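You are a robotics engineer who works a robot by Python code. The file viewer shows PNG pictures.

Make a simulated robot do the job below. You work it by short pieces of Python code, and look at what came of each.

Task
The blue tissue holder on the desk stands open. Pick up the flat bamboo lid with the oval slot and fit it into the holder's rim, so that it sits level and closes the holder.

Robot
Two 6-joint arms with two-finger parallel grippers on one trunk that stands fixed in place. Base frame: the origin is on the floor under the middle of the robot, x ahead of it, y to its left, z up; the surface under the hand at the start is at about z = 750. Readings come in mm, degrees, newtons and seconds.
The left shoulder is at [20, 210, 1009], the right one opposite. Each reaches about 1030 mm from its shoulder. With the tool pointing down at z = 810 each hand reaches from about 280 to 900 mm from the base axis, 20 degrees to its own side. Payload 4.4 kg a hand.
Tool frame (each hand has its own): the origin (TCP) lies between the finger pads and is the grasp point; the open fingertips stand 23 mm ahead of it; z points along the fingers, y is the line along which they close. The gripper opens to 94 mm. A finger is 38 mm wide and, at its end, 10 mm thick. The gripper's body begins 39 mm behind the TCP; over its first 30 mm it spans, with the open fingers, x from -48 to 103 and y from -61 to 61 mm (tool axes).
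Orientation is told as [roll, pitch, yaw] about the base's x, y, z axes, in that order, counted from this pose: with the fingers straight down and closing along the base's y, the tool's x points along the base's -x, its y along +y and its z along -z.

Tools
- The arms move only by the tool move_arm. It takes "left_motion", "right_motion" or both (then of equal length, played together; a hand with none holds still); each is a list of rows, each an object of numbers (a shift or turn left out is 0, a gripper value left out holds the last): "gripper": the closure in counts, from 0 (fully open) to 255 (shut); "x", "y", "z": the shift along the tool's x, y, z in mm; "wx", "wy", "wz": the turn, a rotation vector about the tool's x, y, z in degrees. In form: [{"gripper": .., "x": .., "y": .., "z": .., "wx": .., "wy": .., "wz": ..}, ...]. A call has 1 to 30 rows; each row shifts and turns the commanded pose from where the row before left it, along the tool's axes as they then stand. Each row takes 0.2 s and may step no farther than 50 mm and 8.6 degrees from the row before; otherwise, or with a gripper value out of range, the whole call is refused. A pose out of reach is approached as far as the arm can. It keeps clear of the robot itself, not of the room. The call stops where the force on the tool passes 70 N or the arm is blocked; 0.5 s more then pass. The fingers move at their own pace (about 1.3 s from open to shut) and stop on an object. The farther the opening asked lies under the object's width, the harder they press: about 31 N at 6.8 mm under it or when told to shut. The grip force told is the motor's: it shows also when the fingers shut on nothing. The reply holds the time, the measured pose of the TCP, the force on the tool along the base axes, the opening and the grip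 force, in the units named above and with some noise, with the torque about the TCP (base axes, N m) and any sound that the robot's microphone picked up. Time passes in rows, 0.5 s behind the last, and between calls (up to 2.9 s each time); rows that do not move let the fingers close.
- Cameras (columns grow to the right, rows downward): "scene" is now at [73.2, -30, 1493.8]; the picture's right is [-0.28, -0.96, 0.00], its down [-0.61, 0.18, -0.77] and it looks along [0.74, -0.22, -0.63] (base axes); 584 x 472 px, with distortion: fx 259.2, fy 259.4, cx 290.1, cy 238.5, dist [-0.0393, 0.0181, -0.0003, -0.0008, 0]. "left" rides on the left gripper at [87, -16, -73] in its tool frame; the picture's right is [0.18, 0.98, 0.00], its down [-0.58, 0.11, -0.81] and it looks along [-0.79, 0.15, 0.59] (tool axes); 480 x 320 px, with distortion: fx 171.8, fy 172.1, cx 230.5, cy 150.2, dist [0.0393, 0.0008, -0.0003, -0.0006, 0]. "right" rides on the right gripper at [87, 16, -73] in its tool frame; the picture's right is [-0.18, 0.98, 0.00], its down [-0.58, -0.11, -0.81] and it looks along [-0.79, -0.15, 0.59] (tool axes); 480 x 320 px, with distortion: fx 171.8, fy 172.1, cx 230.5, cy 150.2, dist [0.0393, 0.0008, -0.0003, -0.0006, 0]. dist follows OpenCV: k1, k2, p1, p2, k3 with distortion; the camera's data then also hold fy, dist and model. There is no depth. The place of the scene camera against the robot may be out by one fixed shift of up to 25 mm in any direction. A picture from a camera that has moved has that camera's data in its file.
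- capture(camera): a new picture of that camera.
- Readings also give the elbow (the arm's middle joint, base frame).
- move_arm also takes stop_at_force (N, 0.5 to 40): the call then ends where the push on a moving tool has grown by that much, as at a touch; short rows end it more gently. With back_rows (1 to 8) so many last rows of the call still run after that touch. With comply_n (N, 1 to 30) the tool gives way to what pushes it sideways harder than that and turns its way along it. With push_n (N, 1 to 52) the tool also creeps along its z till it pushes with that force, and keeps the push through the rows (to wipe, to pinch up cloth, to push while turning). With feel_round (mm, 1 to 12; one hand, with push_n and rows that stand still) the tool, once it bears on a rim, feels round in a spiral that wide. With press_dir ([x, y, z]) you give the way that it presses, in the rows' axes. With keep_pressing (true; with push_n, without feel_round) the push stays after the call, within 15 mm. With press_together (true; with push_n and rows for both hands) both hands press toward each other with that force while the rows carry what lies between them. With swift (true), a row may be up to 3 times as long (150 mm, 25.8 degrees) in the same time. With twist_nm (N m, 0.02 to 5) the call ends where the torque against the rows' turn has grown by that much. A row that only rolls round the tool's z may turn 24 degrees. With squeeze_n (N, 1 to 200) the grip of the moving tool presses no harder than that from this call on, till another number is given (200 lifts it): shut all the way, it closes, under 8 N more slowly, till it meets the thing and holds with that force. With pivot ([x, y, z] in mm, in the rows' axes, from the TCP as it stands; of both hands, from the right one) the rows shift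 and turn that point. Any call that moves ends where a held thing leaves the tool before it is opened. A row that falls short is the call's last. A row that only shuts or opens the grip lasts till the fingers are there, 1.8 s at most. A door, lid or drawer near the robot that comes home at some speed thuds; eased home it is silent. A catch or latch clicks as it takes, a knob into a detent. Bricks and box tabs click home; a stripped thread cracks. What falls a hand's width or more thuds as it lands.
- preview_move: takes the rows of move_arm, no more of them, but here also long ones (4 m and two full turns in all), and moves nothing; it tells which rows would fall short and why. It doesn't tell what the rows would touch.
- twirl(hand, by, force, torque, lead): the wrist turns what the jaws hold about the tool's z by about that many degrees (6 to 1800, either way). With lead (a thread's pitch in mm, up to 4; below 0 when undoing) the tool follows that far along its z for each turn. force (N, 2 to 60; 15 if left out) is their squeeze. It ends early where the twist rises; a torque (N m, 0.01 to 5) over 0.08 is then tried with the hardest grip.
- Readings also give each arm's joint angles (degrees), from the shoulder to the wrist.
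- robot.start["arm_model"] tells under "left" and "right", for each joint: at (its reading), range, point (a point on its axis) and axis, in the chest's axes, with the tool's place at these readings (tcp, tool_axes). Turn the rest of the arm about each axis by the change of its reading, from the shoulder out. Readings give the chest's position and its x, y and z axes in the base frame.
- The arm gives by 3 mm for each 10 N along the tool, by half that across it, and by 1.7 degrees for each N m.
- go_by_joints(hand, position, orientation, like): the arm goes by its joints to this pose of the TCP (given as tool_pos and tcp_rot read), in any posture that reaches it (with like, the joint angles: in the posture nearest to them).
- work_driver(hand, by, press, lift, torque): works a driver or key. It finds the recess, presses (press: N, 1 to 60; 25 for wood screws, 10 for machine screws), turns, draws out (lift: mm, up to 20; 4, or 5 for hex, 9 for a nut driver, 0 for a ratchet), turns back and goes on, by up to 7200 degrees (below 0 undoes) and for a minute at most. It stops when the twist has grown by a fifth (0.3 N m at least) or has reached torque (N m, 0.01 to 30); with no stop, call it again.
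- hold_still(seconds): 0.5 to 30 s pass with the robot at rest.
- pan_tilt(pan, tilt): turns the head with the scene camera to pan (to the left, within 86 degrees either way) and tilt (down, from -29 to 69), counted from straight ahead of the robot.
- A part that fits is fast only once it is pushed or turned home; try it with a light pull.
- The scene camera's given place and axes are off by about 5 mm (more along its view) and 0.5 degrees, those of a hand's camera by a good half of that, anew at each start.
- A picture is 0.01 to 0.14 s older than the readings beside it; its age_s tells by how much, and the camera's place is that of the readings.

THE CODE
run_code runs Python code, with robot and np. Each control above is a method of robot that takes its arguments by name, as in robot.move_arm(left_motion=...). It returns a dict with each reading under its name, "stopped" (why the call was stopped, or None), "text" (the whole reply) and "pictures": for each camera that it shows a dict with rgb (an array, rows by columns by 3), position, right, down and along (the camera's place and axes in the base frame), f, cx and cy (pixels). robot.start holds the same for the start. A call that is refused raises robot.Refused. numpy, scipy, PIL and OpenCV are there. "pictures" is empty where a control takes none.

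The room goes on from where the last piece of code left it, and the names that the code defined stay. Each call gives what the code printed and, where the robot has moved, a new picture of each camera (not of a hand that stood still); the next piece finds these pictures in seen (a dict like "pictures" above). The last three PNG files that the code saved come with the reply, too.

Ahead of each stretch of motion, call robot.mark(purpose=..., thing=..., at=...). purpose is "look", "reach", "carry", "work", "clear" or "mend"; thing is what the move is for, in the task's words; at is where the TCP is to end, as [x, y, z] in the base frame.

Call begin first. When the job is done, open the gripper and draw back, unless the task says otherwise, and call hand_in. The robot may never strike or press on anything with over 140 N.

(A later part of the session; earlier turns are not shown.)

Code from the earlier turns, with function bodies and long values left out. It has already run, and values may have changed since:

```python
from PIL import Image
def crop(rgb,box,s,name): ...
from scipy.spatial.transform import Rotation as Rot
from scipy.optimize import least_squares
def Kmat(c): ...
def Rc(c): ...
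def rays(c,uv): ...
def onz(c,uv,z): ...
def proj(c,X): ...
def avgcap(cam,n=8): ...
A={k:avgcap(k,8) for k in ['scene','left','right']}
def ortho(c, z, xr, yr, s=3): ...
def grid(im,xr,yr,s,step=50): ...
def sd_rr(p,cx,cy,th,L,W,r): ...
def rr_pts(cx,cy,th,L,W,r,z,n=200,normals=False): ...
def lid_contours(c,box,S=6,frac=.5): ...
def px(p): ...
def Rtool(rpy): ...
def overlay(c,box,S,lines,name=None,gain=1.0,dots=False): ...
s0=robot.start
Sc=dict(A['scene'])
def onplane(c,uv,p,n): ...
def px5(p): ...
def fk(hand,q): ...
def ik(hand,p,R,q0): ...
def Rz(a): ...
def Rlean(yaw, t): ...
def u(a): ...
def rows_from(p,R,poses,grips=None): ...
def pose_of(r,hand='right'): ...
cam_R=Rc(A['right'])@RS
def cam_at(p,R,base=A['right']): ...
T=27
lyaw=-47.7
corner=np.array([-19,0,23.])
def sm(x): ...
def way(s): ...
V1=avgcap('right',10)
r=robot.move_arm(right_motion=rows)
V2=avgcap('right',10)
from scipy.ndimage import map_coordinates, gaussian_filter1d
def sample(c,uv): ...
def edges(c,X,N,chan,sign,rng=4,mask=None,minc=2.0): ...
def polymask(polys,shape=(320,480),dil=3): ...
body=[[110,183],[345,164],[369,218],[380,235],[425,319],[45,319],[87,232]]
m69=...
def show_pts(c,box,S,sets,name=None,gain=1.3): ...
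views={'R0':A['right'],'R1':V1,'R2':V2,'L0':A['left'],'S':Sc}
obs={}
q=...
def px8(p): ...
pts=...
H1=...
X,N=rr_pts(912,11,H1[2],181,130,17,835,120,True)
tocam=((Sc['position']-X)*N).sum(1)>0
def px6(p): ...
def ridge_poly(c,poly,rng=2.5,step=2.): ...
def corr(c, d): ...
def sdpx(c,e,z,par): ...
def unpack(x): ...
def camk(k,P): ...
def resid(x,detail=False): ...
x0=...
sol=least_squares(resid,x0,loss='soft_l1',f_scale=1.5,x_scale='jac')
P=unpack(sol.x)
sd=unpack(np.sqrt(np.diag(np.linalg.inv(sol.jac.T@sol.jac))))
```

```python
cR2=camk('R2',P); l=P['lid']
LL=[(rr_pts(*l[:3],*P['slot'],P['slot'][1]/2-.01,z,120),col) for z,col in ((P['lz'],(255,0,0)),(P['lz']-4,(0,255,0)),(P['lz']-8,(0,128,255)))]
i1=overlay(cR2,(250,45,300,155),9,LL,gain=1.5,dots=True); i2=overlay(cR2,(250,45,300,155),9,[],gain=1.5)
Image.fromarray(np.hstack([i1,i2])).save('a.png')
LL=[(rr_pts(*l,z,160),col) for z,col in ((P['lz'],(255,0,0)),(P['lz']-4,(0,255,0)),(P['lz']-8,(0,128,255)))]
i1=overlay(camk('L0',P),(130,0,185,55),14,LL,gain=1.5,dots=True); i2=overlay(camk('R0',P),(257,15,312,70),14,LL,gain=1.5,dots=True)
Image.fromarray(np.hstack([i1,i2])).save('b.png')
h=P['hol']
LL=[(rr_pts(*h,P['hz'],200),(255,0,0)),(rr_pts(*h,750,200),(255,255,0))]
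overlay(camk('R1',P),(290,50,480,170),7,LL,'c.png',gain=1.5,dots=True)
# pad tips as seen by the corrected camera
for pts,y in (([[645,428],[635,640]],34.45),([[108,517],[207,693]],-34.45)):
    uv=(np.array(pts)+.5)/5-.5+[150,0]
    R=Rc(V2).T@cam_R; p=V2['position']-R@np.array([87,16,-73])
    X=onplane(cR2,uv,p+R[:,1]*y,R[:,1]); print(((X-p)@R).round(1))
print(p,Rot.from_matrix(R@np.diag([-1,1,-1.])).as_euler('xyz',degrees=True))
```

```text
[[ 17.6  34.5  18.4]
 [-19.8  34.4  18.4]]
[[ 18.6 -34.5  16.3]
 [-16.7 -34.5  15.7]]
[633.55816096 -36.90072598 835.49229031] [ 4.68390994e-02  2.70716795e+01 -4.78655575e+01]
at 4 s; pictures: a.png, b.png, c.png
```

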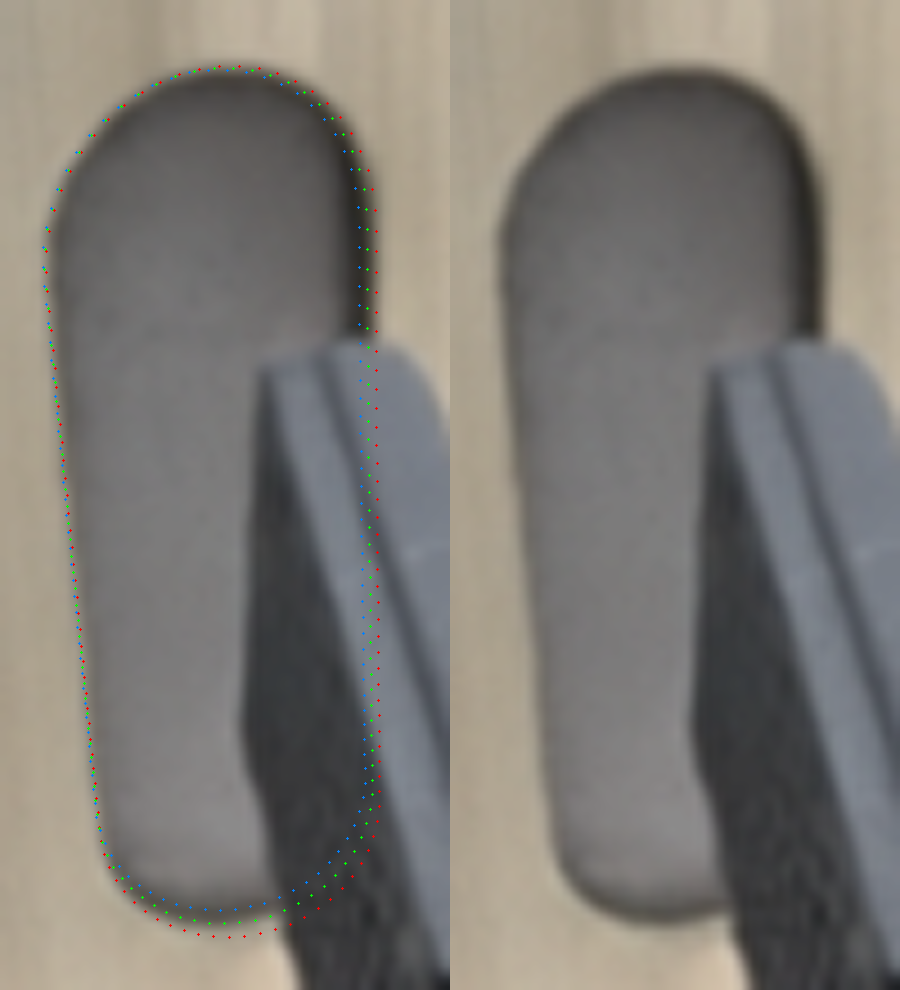

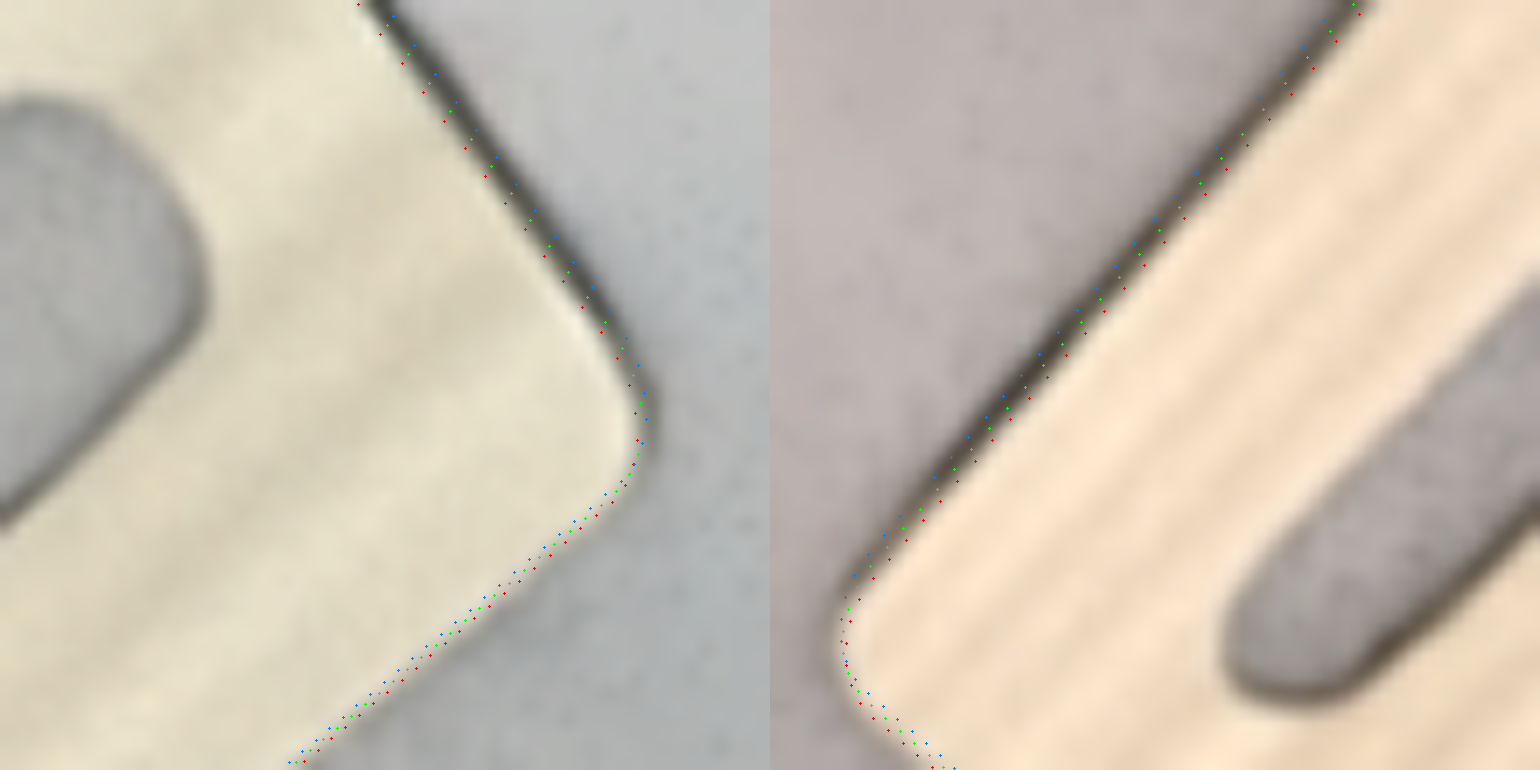

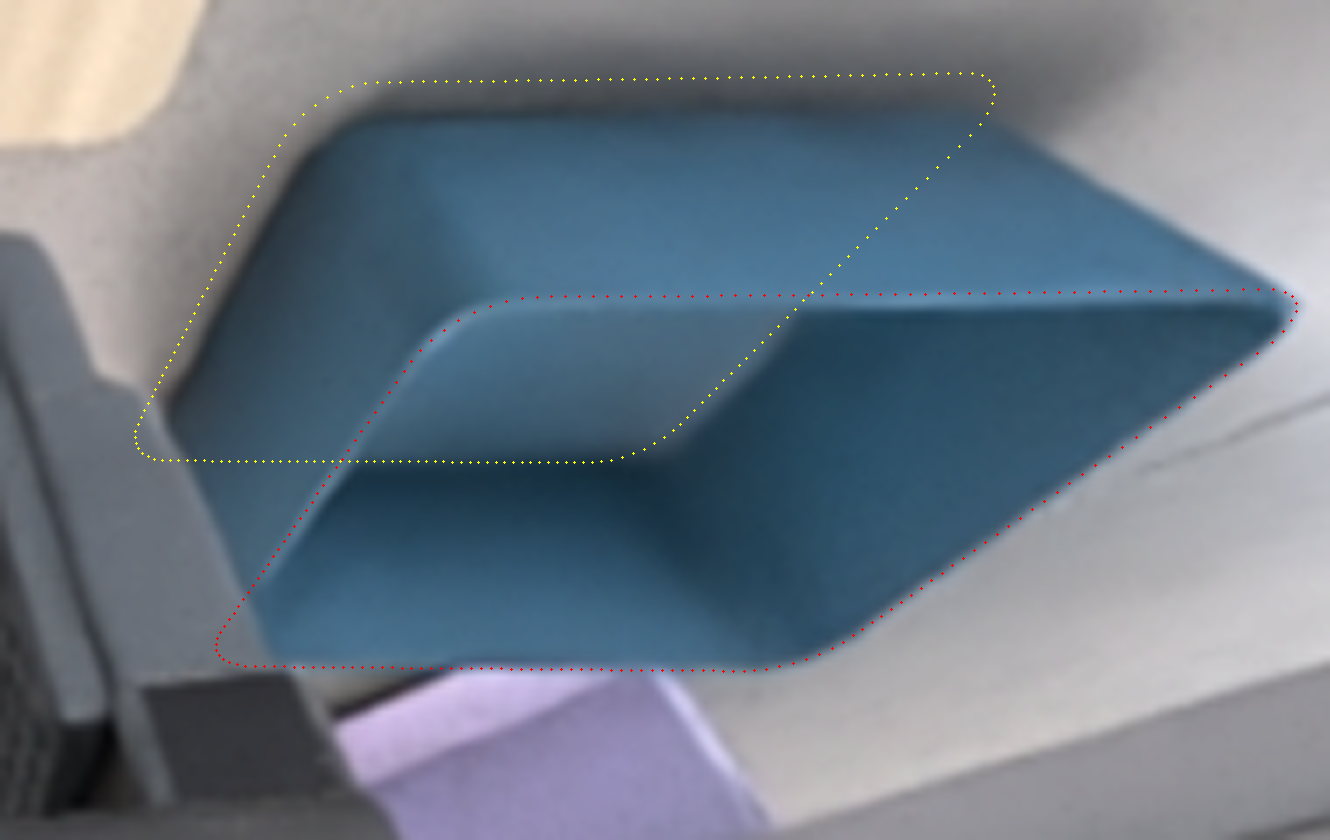

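```python
lidc=np.array([667.0,-14.1,0]); lyaw=-47.6
Rg=Rlean(lyaw,-T)
tipg=lidc+40.8*u(lyaw-90)+4*u(lyaw)+[0,0,750]
pg=tipg-Rg@corner
print(pg)
pm,Rm=pose_of(r)
robot.mark(purpose="reach",thing="bamboo lid",at=[float(v) for v in pg.round()])
poses=[(np.r_[pm[:2]+(pg[:2]-pm[:2])*min(1,k*1.6),pm[2]+(pg[2]+5-pm[2])*k],Rg) for k in (.25,.55,.8,.94,1)]
r=robot.move_arm(right_motion=rows_from(pm,Rm,poses),squeeze_n=20)
print(r['right_tool_pos'],r['right_tcp_rot'],r['right_wrist_force'],r['stopped'])
def rel(R,d,w=(0,0,0),g=None):
    a=R.T@np.array(d,float); b=R.T@np.array(w,float)
    row=dict(x=float(a[0]),y=float(a[1]),z=float(a[2]),wx=float(b[0]),wy=float(b[1]),wz=float(b[2]))
    if g is not None: row['gripper']=g
    return row
def brief(r):
    print({k:r[k] for k in ('time','right_tool_pos','right_tcp_rot','right_wrist_force','right_wrist_torque','right_grip_width','right_grip_force','stopped')})
    for ln in r['text'].split('\n'):
        if not ln.startswith(('left_','right_','chest','head','time')): print('  ',ln)
if r['stopped'] is None and abs(r['right_wrist_force'][2])<2:
    r=robot.move_arm(right_motion=[rel(Rg,[0,0,-.8])]*11,stop_at_force=2.5); brief(r)
V3=avgcap('right',8); V3['pose']=pose_of(r)
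overlay(V3,(130,0,430,220),5,[],'a.png',gain=1.3)
```

```text
[635.19380114 -39.77474609 779.11896955]
[635.7, -39.4, 785.6] [0.0, 26.9, -47.3] [1.2, 0.2, 4.6] None
at 5 s; pictures: scene, right, a.png
```

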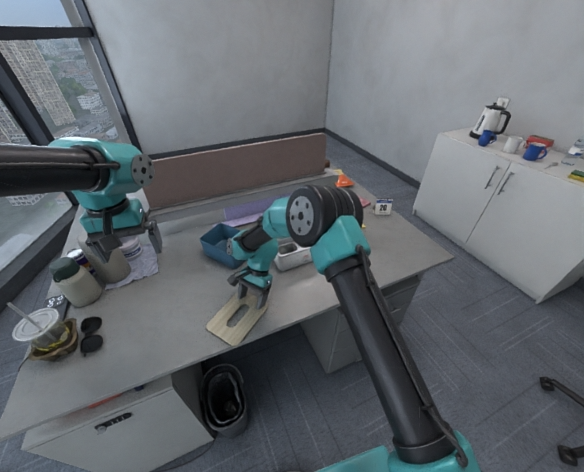

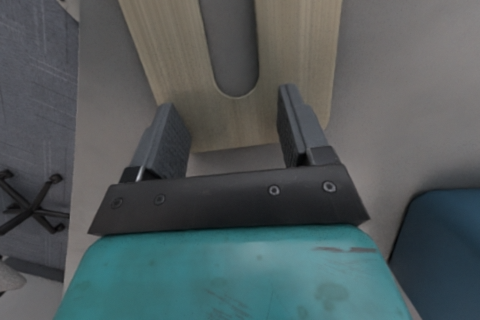

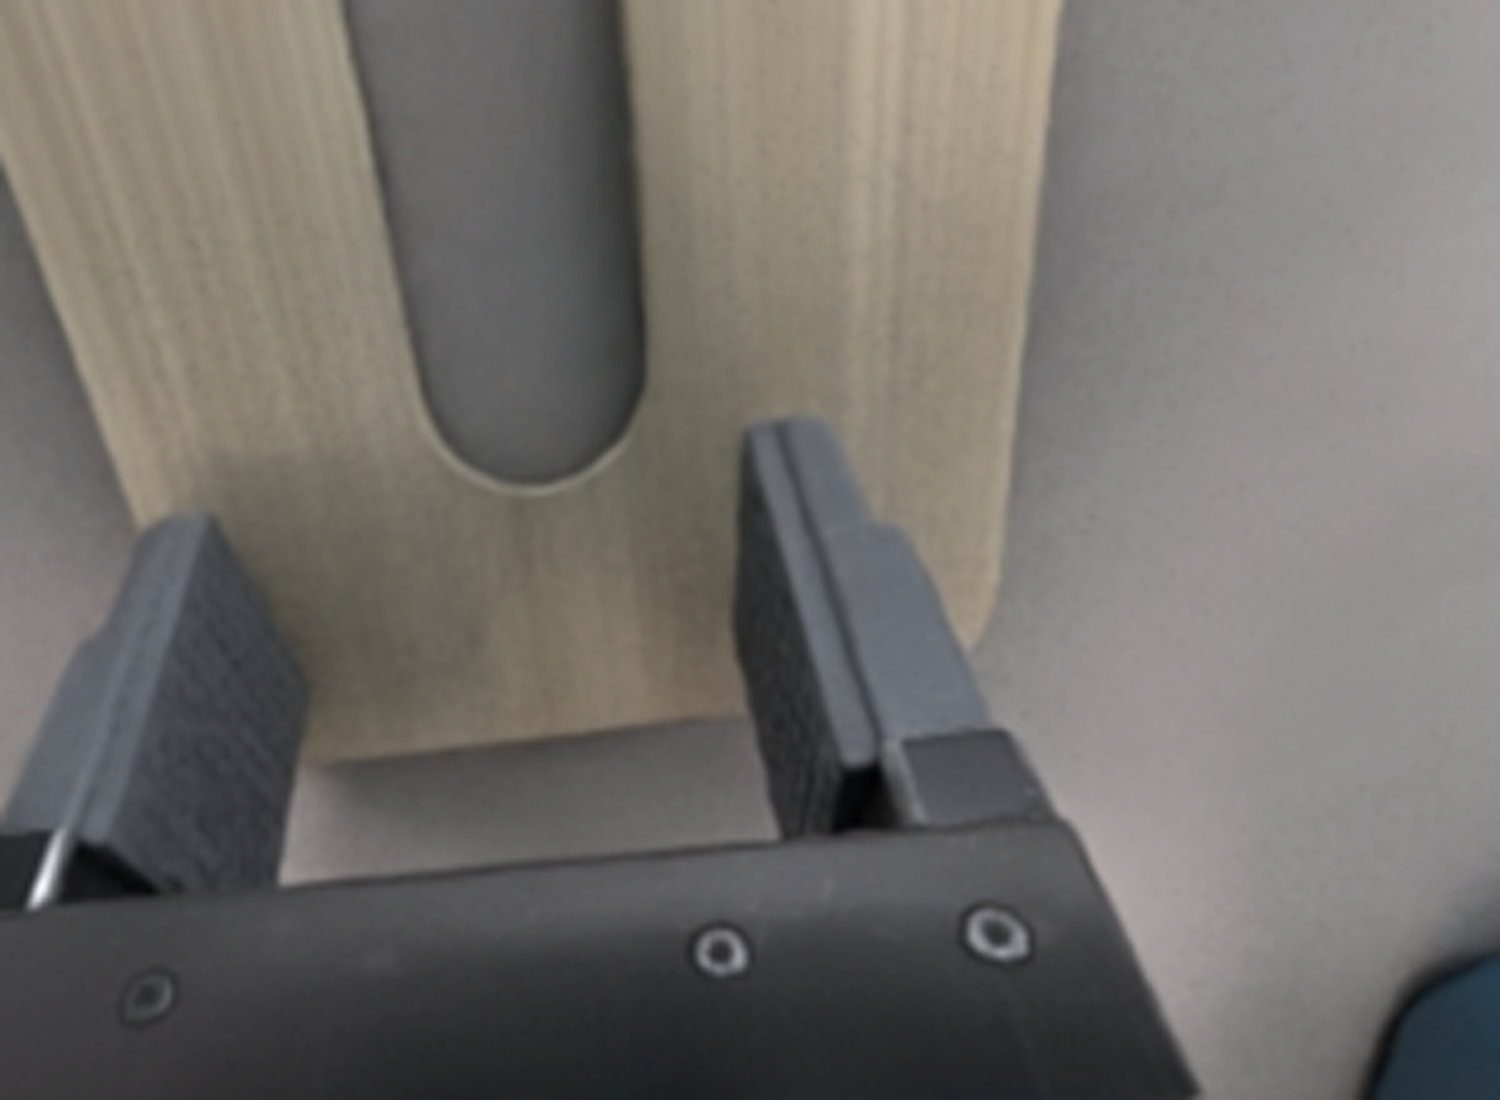

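```python
print(r['text'])
SV3=avgcap('scene',8); LV3=avgcap('left',8)
cS=corr(SV3,P['S']); cL=corr(LV3,P['L']); cR=corr(V3,P['R'])
xr=(470,800); yr=(-150,180)
Image.fromarray(np.hstack([grid(ortho(c,P['lz'],xr,yr,1.8),xr,yr,1.8) for c in (cS,cL,cR)])).save('a.png')
LL=[(rr_pts(*P['hol'],P['hz'],200),(255,0,0))]
i1=overlay(cS,(185,212,300,355),6,LL,gain=1.3,dots=True)
i2=overlay(cL,(70,0,213,143),6,LL,gain=1.3,dots=True)
Image.fromarray(np.hstack([i1,i2])).save('b.png')
```

```text
time: 5.0
left_tool_pos: [563.2, 196.1, 1138.0]
left_tcp_rot: [-0.1, 0.0, 0.1]
left_wrist_force: [0.5, 0.4, -0.1]
left_wrist_torque: [0.0, -0.01, -0.02]
left_grip_width: 93.8
left_grip_force: 0.0
left_joint angles: [-19.0, 20.5, 0.0, 101.6, -20.7, 66.1, 28.8]
left_elbow: [212.2, 293.2, 1428.4]
right_tool_pos: [635.7, -39.4, 785.6]
right_tcp_rot: [0.0, 26.9, -47.3]
right_wrist_force: [1.2, 0.2, 4.6]
right_wrist_torque: [-0.02, -0.03, -0.01]
right_grip_width: 68.9
right_grip_force: 0.1
right_joint angles: [-12.9, 61.6, 0.0, 83.6, 5.5, 52.3, 59.5]
right_elbow: [443.3, -184.8, 1218.2]
right joints allow a turn about the tool's z of: [110.0, -230.0]
chest position: [-0.2, -0.0, 1009.0]
chest axes: [[1.0, 0.0, 0.0001], [0.0, 1.0, 0.0], [-0.0001, 0.0, 1.0]]
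head pan, tilt: [-16.2, 39.4]
at 5 s; pictures: a.png, b.png
```

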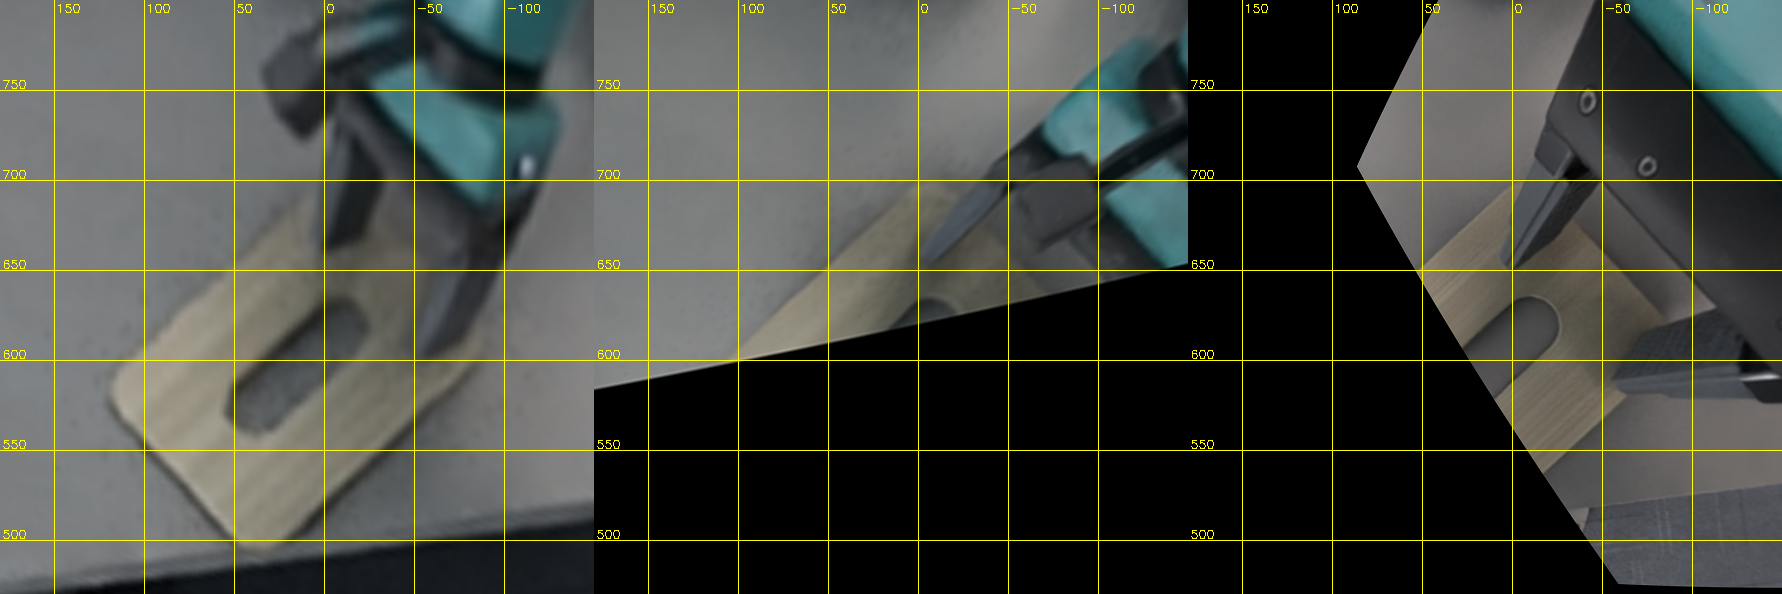

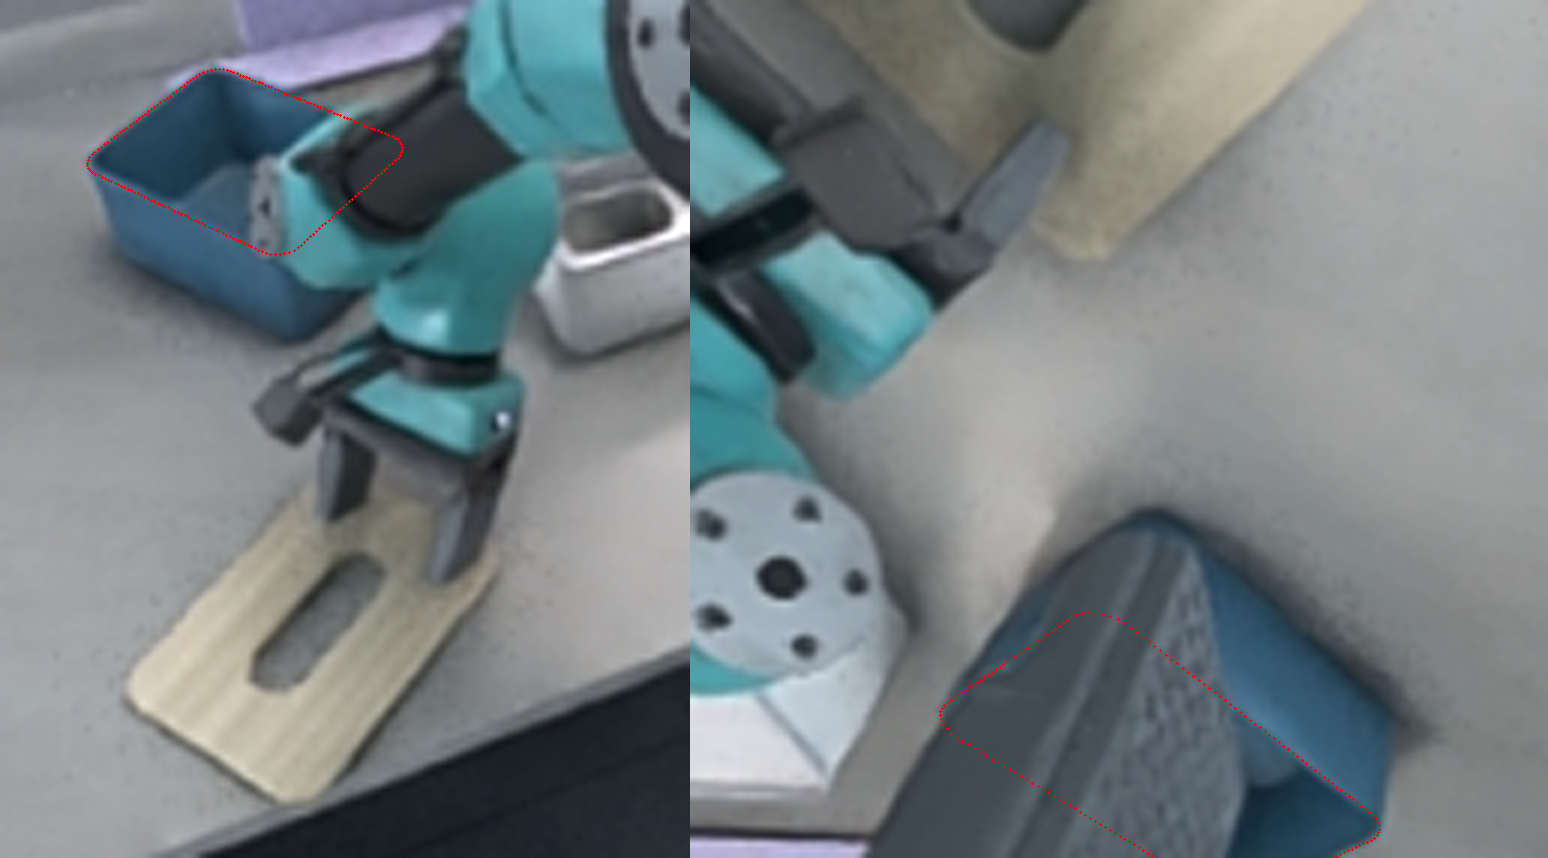

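```python
LW=list(P['lid'][3:6]); SW=list(P['slot'])
def fit_lid(c,init,z,mask,rng=6,freez=True,it=3):
    p=np.array([*init,z],float)
    for i in range(it):
        X,N=rr_pts(*p[:3],*LW,p[3],260,True); e1=edges(c,X,N,[.8,.5,-.6],-1,rng,mask,3)
        X,N=rr_pts(*p[:3],*SW,SW[1]/2-.01,p[3],110,True); e2=edges(c,X,N,[.8,.5,-.6],1,rng,mask,3)
        def f(q):
            zz=q[3] if freez else z
            return np.r_[sdpx(c,e1,zz,[*q[:3],*LW]),sdpx(c,e2,zz,[*q[:3],*SW,SW[1]/2]),1e-3*(q[3]-z)]
        s=least_squares(f,p,loss='soft_l1',f_scale=.3,x_scale=[1,1,.01,1]); p=s.x; rng=max(3,rng*.6)
    return p,np.median(abs(s.fun)),e1,e2
p3,e,e1,e2=fit_lid(cR,[597,14,np.radians(lyaw)],759,m69,9); print(p3,np.degrees(p3[2]),e)
show_pts(V3,(120,0,360,180),5,[(e1,(255,0,0)),(e2,(255,255,0))],'a.png')
mS=polymask([[[232,270],[275,270],[275,305],[256,312],[236,302]]],(472,584),1)
pS3,e,e1,e2=fit_lid(cS,[597,14,np.radians(lyaw)],759,mS,3,False); print(pS3,np.degrees(pS3[2]),e)
R=Rc(V3).T@cam_R; p=V3['position']-R@np.array([87,16,-73]); print(p,Rot.from_matrix(R@np.diag([-1,1,-1.])).as_euler('xyz',degrees=True),cR['position'])
```

```text
[597.18456665  14.02590144  -0.82468898 759.17649768] -47.25119797282951 0.24369739238822544
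[596.40043074  15.10319327  -0.82493516 759.        ] -47.2653028572311 0.09863513033163795
[635.91831178 -40.69184501 787.35162934] [-3.68045866e-03  2.68823235e+01 -4.75095309e+01] [6.21283234e+02 8.16883624e-01 8.92388620e+02]
at 5 s; pictures: a.png
```

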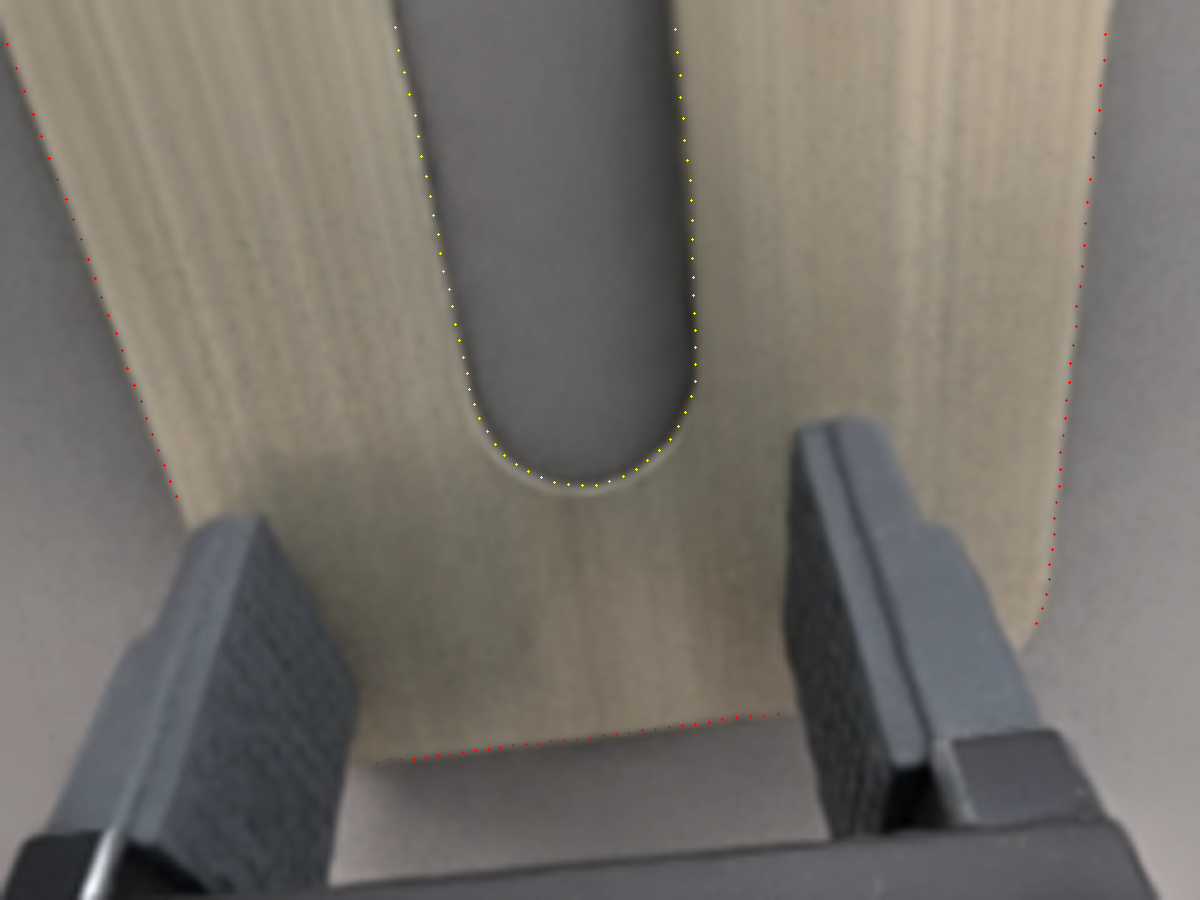

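```python
V3['pose']=pose_of(r)
lidc=np.array([p3[0],p3[1],0]); lyaw=-47.25
Rg=Rlean(lyaw,-T)
pg=lidc+40.8*u(lyaw-90)+4*u(lyaw)+[0,0,750]-Rg@corner; pg[2]=778
print(pg)
pm,Rm=pose_of(r)
pm=pm+[0,0,-1.4]   # the aim lies this much lower while the tips press
robot.mark(purpose="mend",thing="bamboo lid",at=[float(v) for v in pg.round()])
poses=[(np.r_[pm[:2]+(pg[:2]-pm[:2])*k,z],Rg) for k,z in ((0,792),(.1,800),(.4,804),(.72,804),(.93,801),(1,797))]
r=robot.move_arm(right_motion=rows_from(pm,Rm,poses)); brief(r)
V4=avgcap('right',8); V4['pose']=pose_of(r)
cR=corr(V4,P['R'])
p4,e,e1,e2=fit_lid(cR,[597,14,np.radians(lyaw)],759,m69,9); print(p4,np.degrees(p4[2]),e)
show_pts(V4,(150,0,420,190),5,[(e1,(255,0,0)),(e2,(255,255,0))],'a.png')
def tcp_cam(V):
    R=Rc(V).T@cam_R; return V['position']-R@np.array([87,16.5,-74.1]),R
p,R=tcp_cam(V4); print(p,Rot.from_matrix(R@np.diag([-1,1,-1.])).as_euler('xyz',degrees=True))
```

```text
[565.53579834 -11.84265741 778.        ]
{'time': 6.6, 'right_tool_pos': [563.7, -12.2, 797.3], 'right_tcp_rot': [0.5, 27.1, -47.1], 'right_wrist_force': [-0.3, 0.0, 1.4], 'right_wrist_torque': [0.03, 0.01, 0.03], 'right_grip_width': 69.2, 'right_grip_force': 0.0, 'stopped': None}
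   right joints allow a turn about the tool's z of: [110.0, -230.0]
[597.32514801  14.46459499  -0.82360842 758.9393483 ] -47.189286544908306 0.15716578302254036
[565.10153929 -12.51427758 797.10547833] [  0.60387449  27.02943231 -47.31796704]
at 7 s; pictures: scene, right, a.png
```

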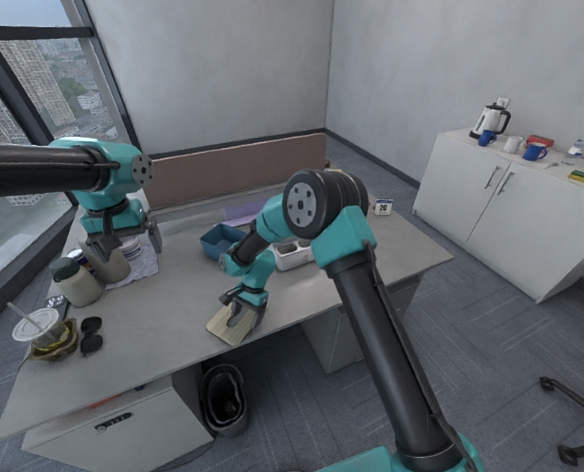

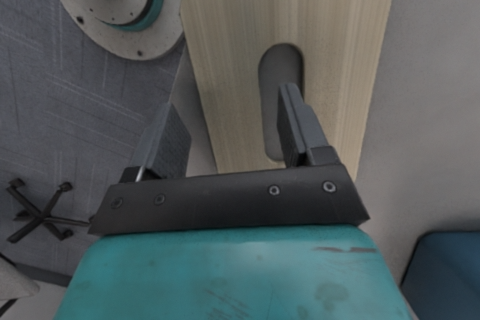

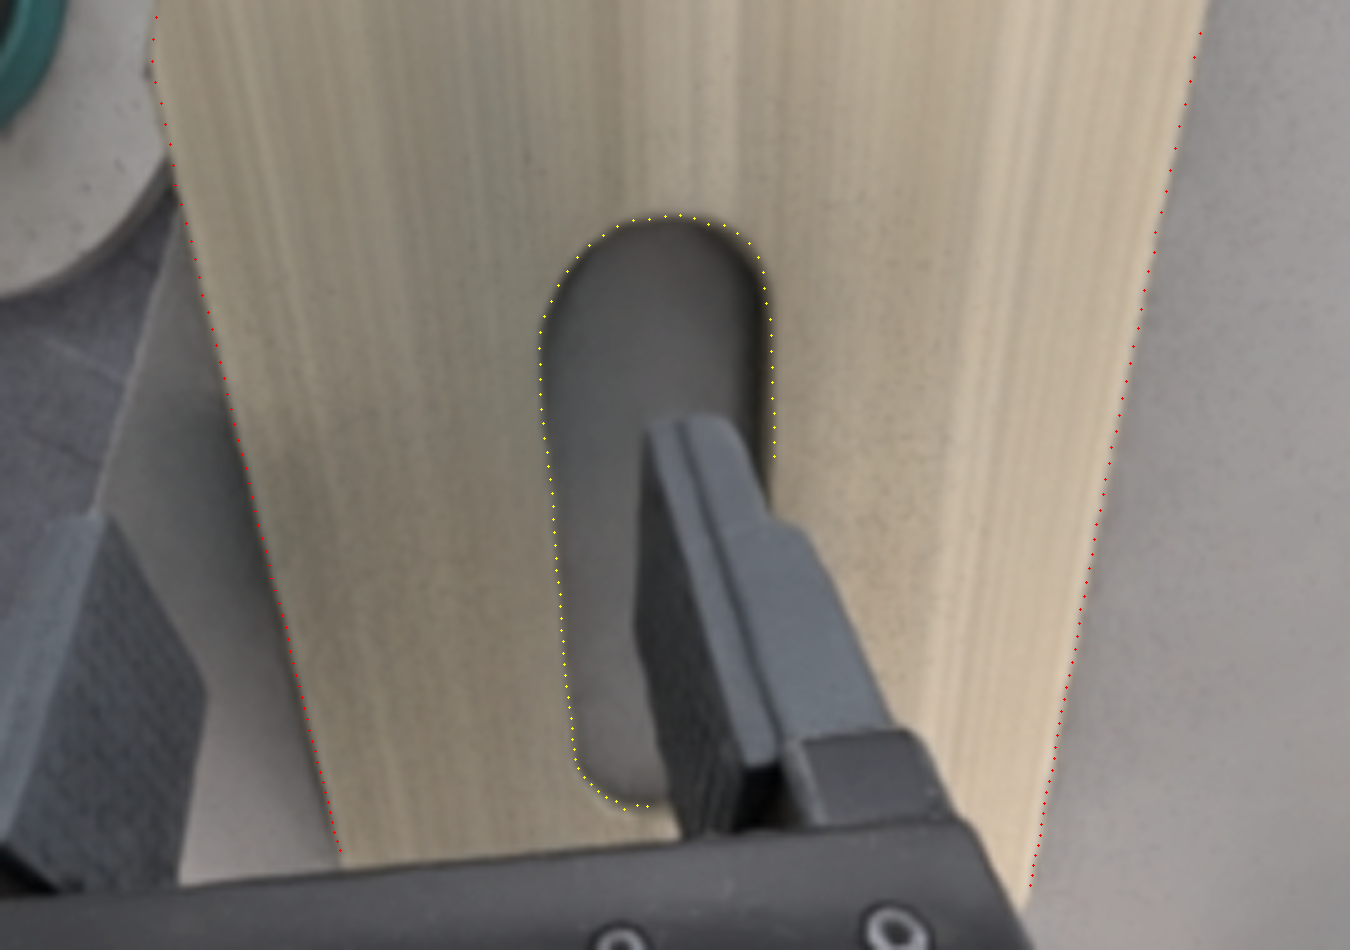

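```python
robot.mark(purpose="reach",thing="bamboo lid",at=[float(v) for v in pg.round()])
pm,Rm=pose_of(r)
pm=(pm+p)/2
tg=pg+[0.1,0.3,0]
poses=[(np.r_[pm[:2]+(tg[:2]-pm[:2])*k,z],Rg) for k,z in ((.5,792.5),(1,788),(1,784),(1,781.5))]
poses+=[(np.r_[tg[:2],z],Rg) for z in np.arange(780.5,773,-.8)]
r=robot.move_arm(right_motion=rows_from(pm,Rm,poses),stop_at_force=3); brief(r)
V5=avgcap('right',8); V5['pose']=pose_of(r)
cR=corr(V5,P['R'])
p5,e,e1,e2=fit_lid(cR,[597,14,np.radians(lyaw)],759,m69,9); print(p5,np.degrees(p5[2]),e)
show_pts(V5,(130,0,420,190),5,[(e1,(255,0,0)),(e2,(255,255,0))],'a.png')
p,R=tcp_cam(V5); print(p,Rot.from_matrix(R@np.diag([-1,1,-1.])).as_euler('xyz',degrees=True))
```

```text
{'time': 9.0, 'right_tool_pos': [565.4, -12.0, 779.2], 'right_tcp_rot': [0.0, 26.8, -47.4], 'right_wrist_force': [0.7, 0.7, 0.5], 'right_wrist_torque': [0.03, 0.04, 0.0], 'right_grip_width': 69.2, 'right_grip_force': 0.1, 'stopped': "stopped in row 10 (right hand): the force on the tool changed by as much as was asked; the commanded pose now lies on the row's line, as far along as the tool got"}
   right joints allow a turn about the tool's z of: [110.0, -230.0]
   stopped in row 10 (right hand): the force on the tool changed by as much as was asked; the commanded pose now lies on the row's line, as far along as the tool got
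[596.87138074  14.42962731  -0.82171496 758.2421308 ] -47.08079912258529 0.2632207997098295
[565.5451323  -12.12279983 778.33431285] [ 2.24472306e-02  2.67908937e+01 -4.73847180e+01]
at 9 s; pictures: scene, right, a.png
```

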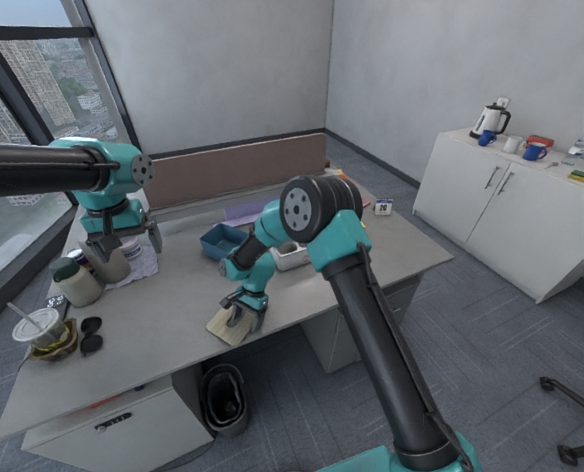

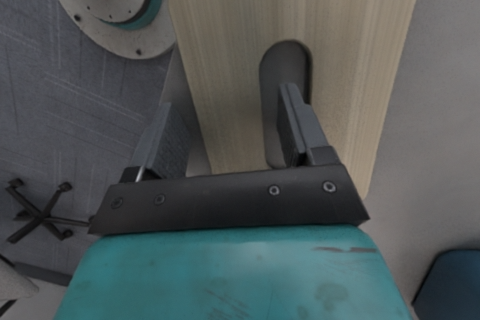

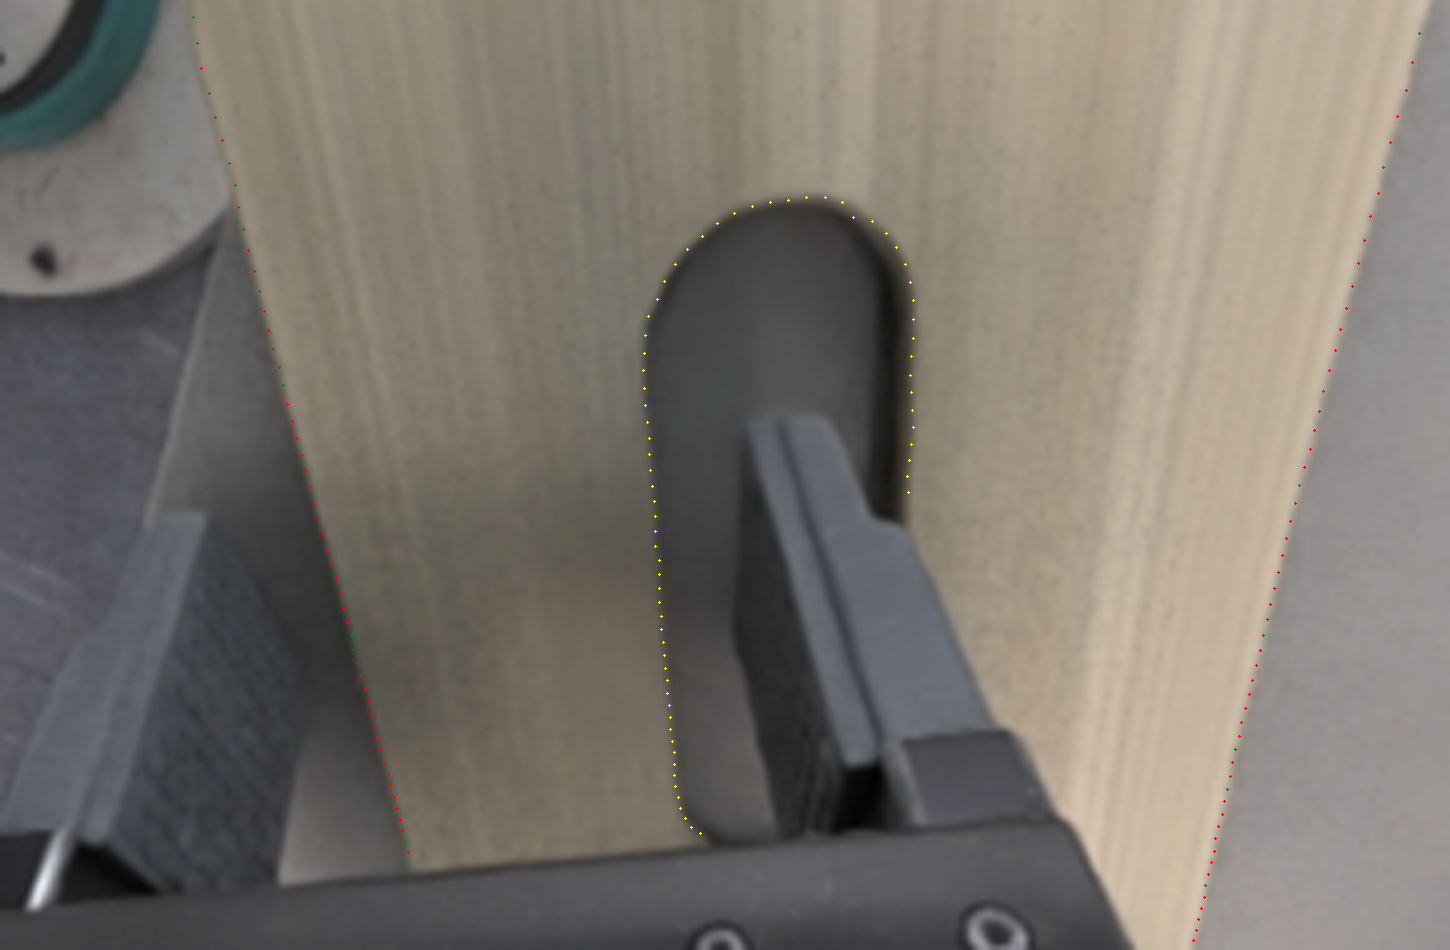

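```python
r=robot.move_arm(right_motion=[rel(Rg,[0,0,.4],g=100),dict(gripper=255),{},{}],squeeze_n=24); brief(r)
V6=avgcap('right',8); V6['pose']=pose_of(r)
overlay(V6,(130,0,420,220),5,[],'a.png',gain=1.3)
p,R=tcp_cam(V6); print(p,Rot.from_matrix(R@np.diag([-1,1,-1.])).as_euler('xyz',degrees=True))
```

```text
{'time': 10.6, 'right_tool_pos': [565.5, -12.1, 779.2], 'right_tcp_rot': [0.0, 26.8, -47.3], 'right_wrist_force': [-0.8, 0.3, -0.5], 'right_wrist_torque': [-0.07, -0.04, -0.01], 'right_grip_width': 48.0, 'right_grip_force': 20.8, 'stopped': None}
   right joints allow a turn about the tool's z of: [110.0, -230.0]
[565.69037403 -12.23509495 778.34708838] [ 2.46281180e-02  2.67736366e+01 -4.73560682e+01]
at 11 s; pictures: scene, right, a.png
```

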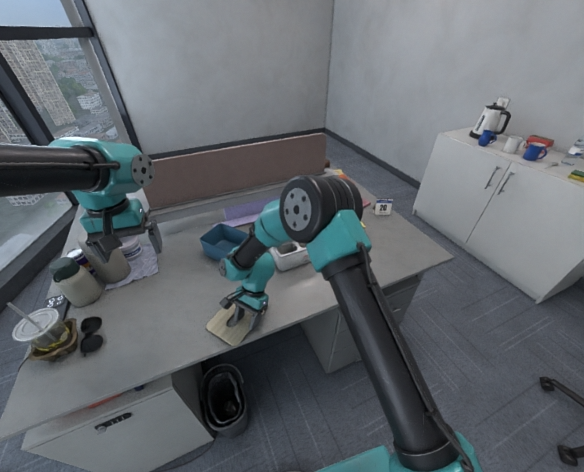

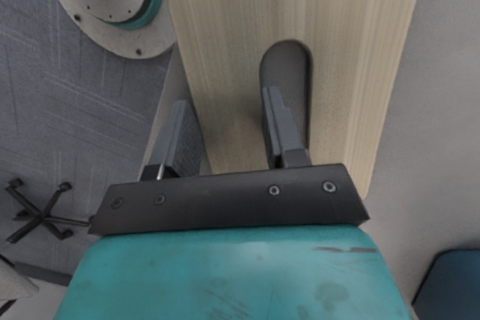

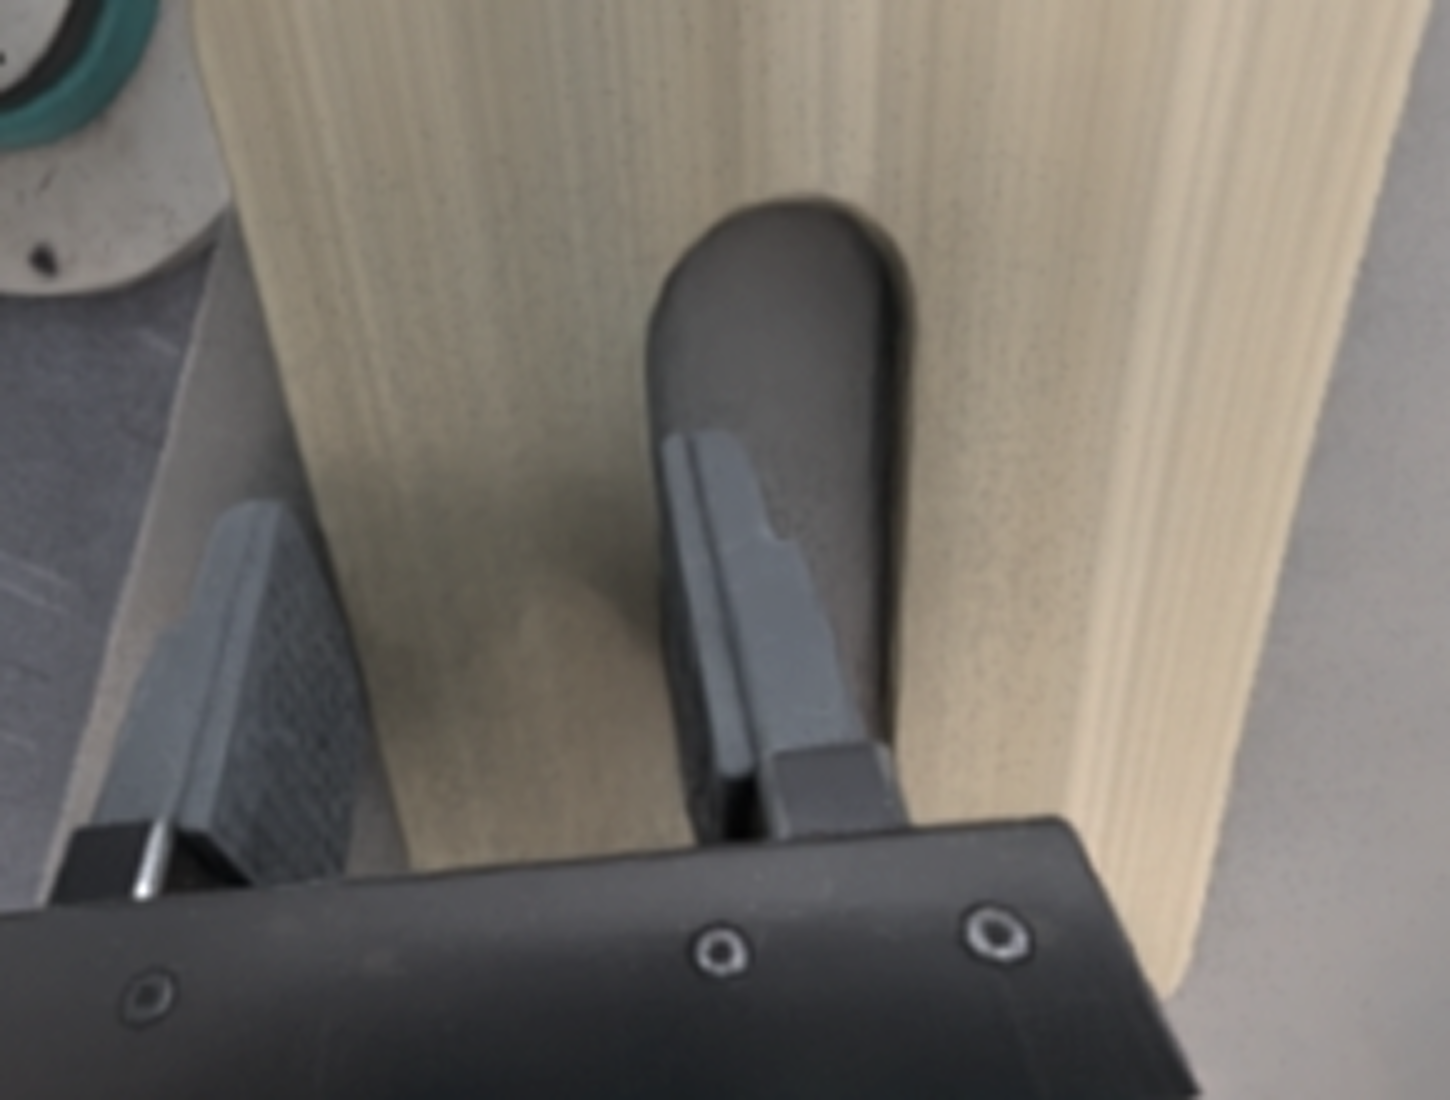

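```python
m48=polymask([body,[[262,86],[277,85],[285,107],[290,108],[304,148],[312,166],[268,169],[261,125]],[[174,101],[187,99],[203,135],[198,176],[139,182],[158,140]]])
cR=corr(V6,P['R'])
p6,e,e1,e2=fit_lid(cR,p5[:3],758.5,m48,4); print(p6,np.degrees(p6[2]),e)
pG,RG=tcp_cam(V6)
C6=np.array([p6[0],p6[1],p6[3]])
lid_t=RG.T@(C6-pG); lid_R=RG.T@Rz(np.degrees(p6[2]))   # lid's top centre and axes in the tool
def tool_for(C,yaw):
    R=Rz(yaw)@lid_R.T; return np.array(C,float)-R@lid_t,R
Hc=np.array([P['hol'][0],P['hol'][1],P['hz']]); hy=np.degrees(P['hol'][2])
pP,RP=tool_for(Hc+[0,0,4],hy-180); print(pP,ik('right',pP,RP,[-18,80,0,30,-10,50,150]))
robot.mark(purpose="carry",thing="bamboo lid",at=[float(v) for v in pP.round()])
y6=np.degrees(p6[2])
poses=[tool_for(C6+[dx,0,dz],y6+dy) for dx,dz,dy in ((0,3,0),(0,10,0),(3,22,-1.5),(9,37,-4.5),(16,50,-8))]
r=robot.move_arm(right_motion=rows_from(pG,RG,poses)); brief(r)
V7=avgcap('right',8); V7['pose']=pose_of(r)
p7,R7=tcp_cam(V7)
def lid_lines(p,R,dz=0):
    out=[]
    for X in (rr_pts(0,0,0,*LW,dz,260),rr_pts(0,0,0,*SW,SW[1]/2-.01,dz,100)):
        out.append(((X@lid_R.T+lid_t)@R.T+p,(255,0,0)))
    return out
overlay(corr(V7,P['R']),(130,0,420,220),5,lid_lines(p7,R7),'a.png',gain=1.3,dots=True)
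```

```text
[597.10285107  14.56542627  -0.81928954 758.07393834] -46.941832809932144 0.2900487126626643
[879.98568431  43.11695862 865.41065213] (array([-18.32596045,  77.34928366,   0.        ,  39.10710983,
       -10.11153405,  45.78956887, 158.54457784]), np.float64(3.5007267598539614e-13))
{'time': 12.1, 'right_tool_pos': [577.9, -8.0, 829.8], 'right_tcp_rot': [0.1, 27.0, -54.9], 'right_wrist_force': [0.2, -0.1, -0.9], 'right_wrist_torque': [-0.03, 0.04, 0.04], 'right_grip_width': 48.0, 'right_grip_force': 20.9, 'stopped': None}
   right joints allow a turn about the tool's z of: [100.0, -240.0]
at 12 s; pictures: scene, right, a.png
```

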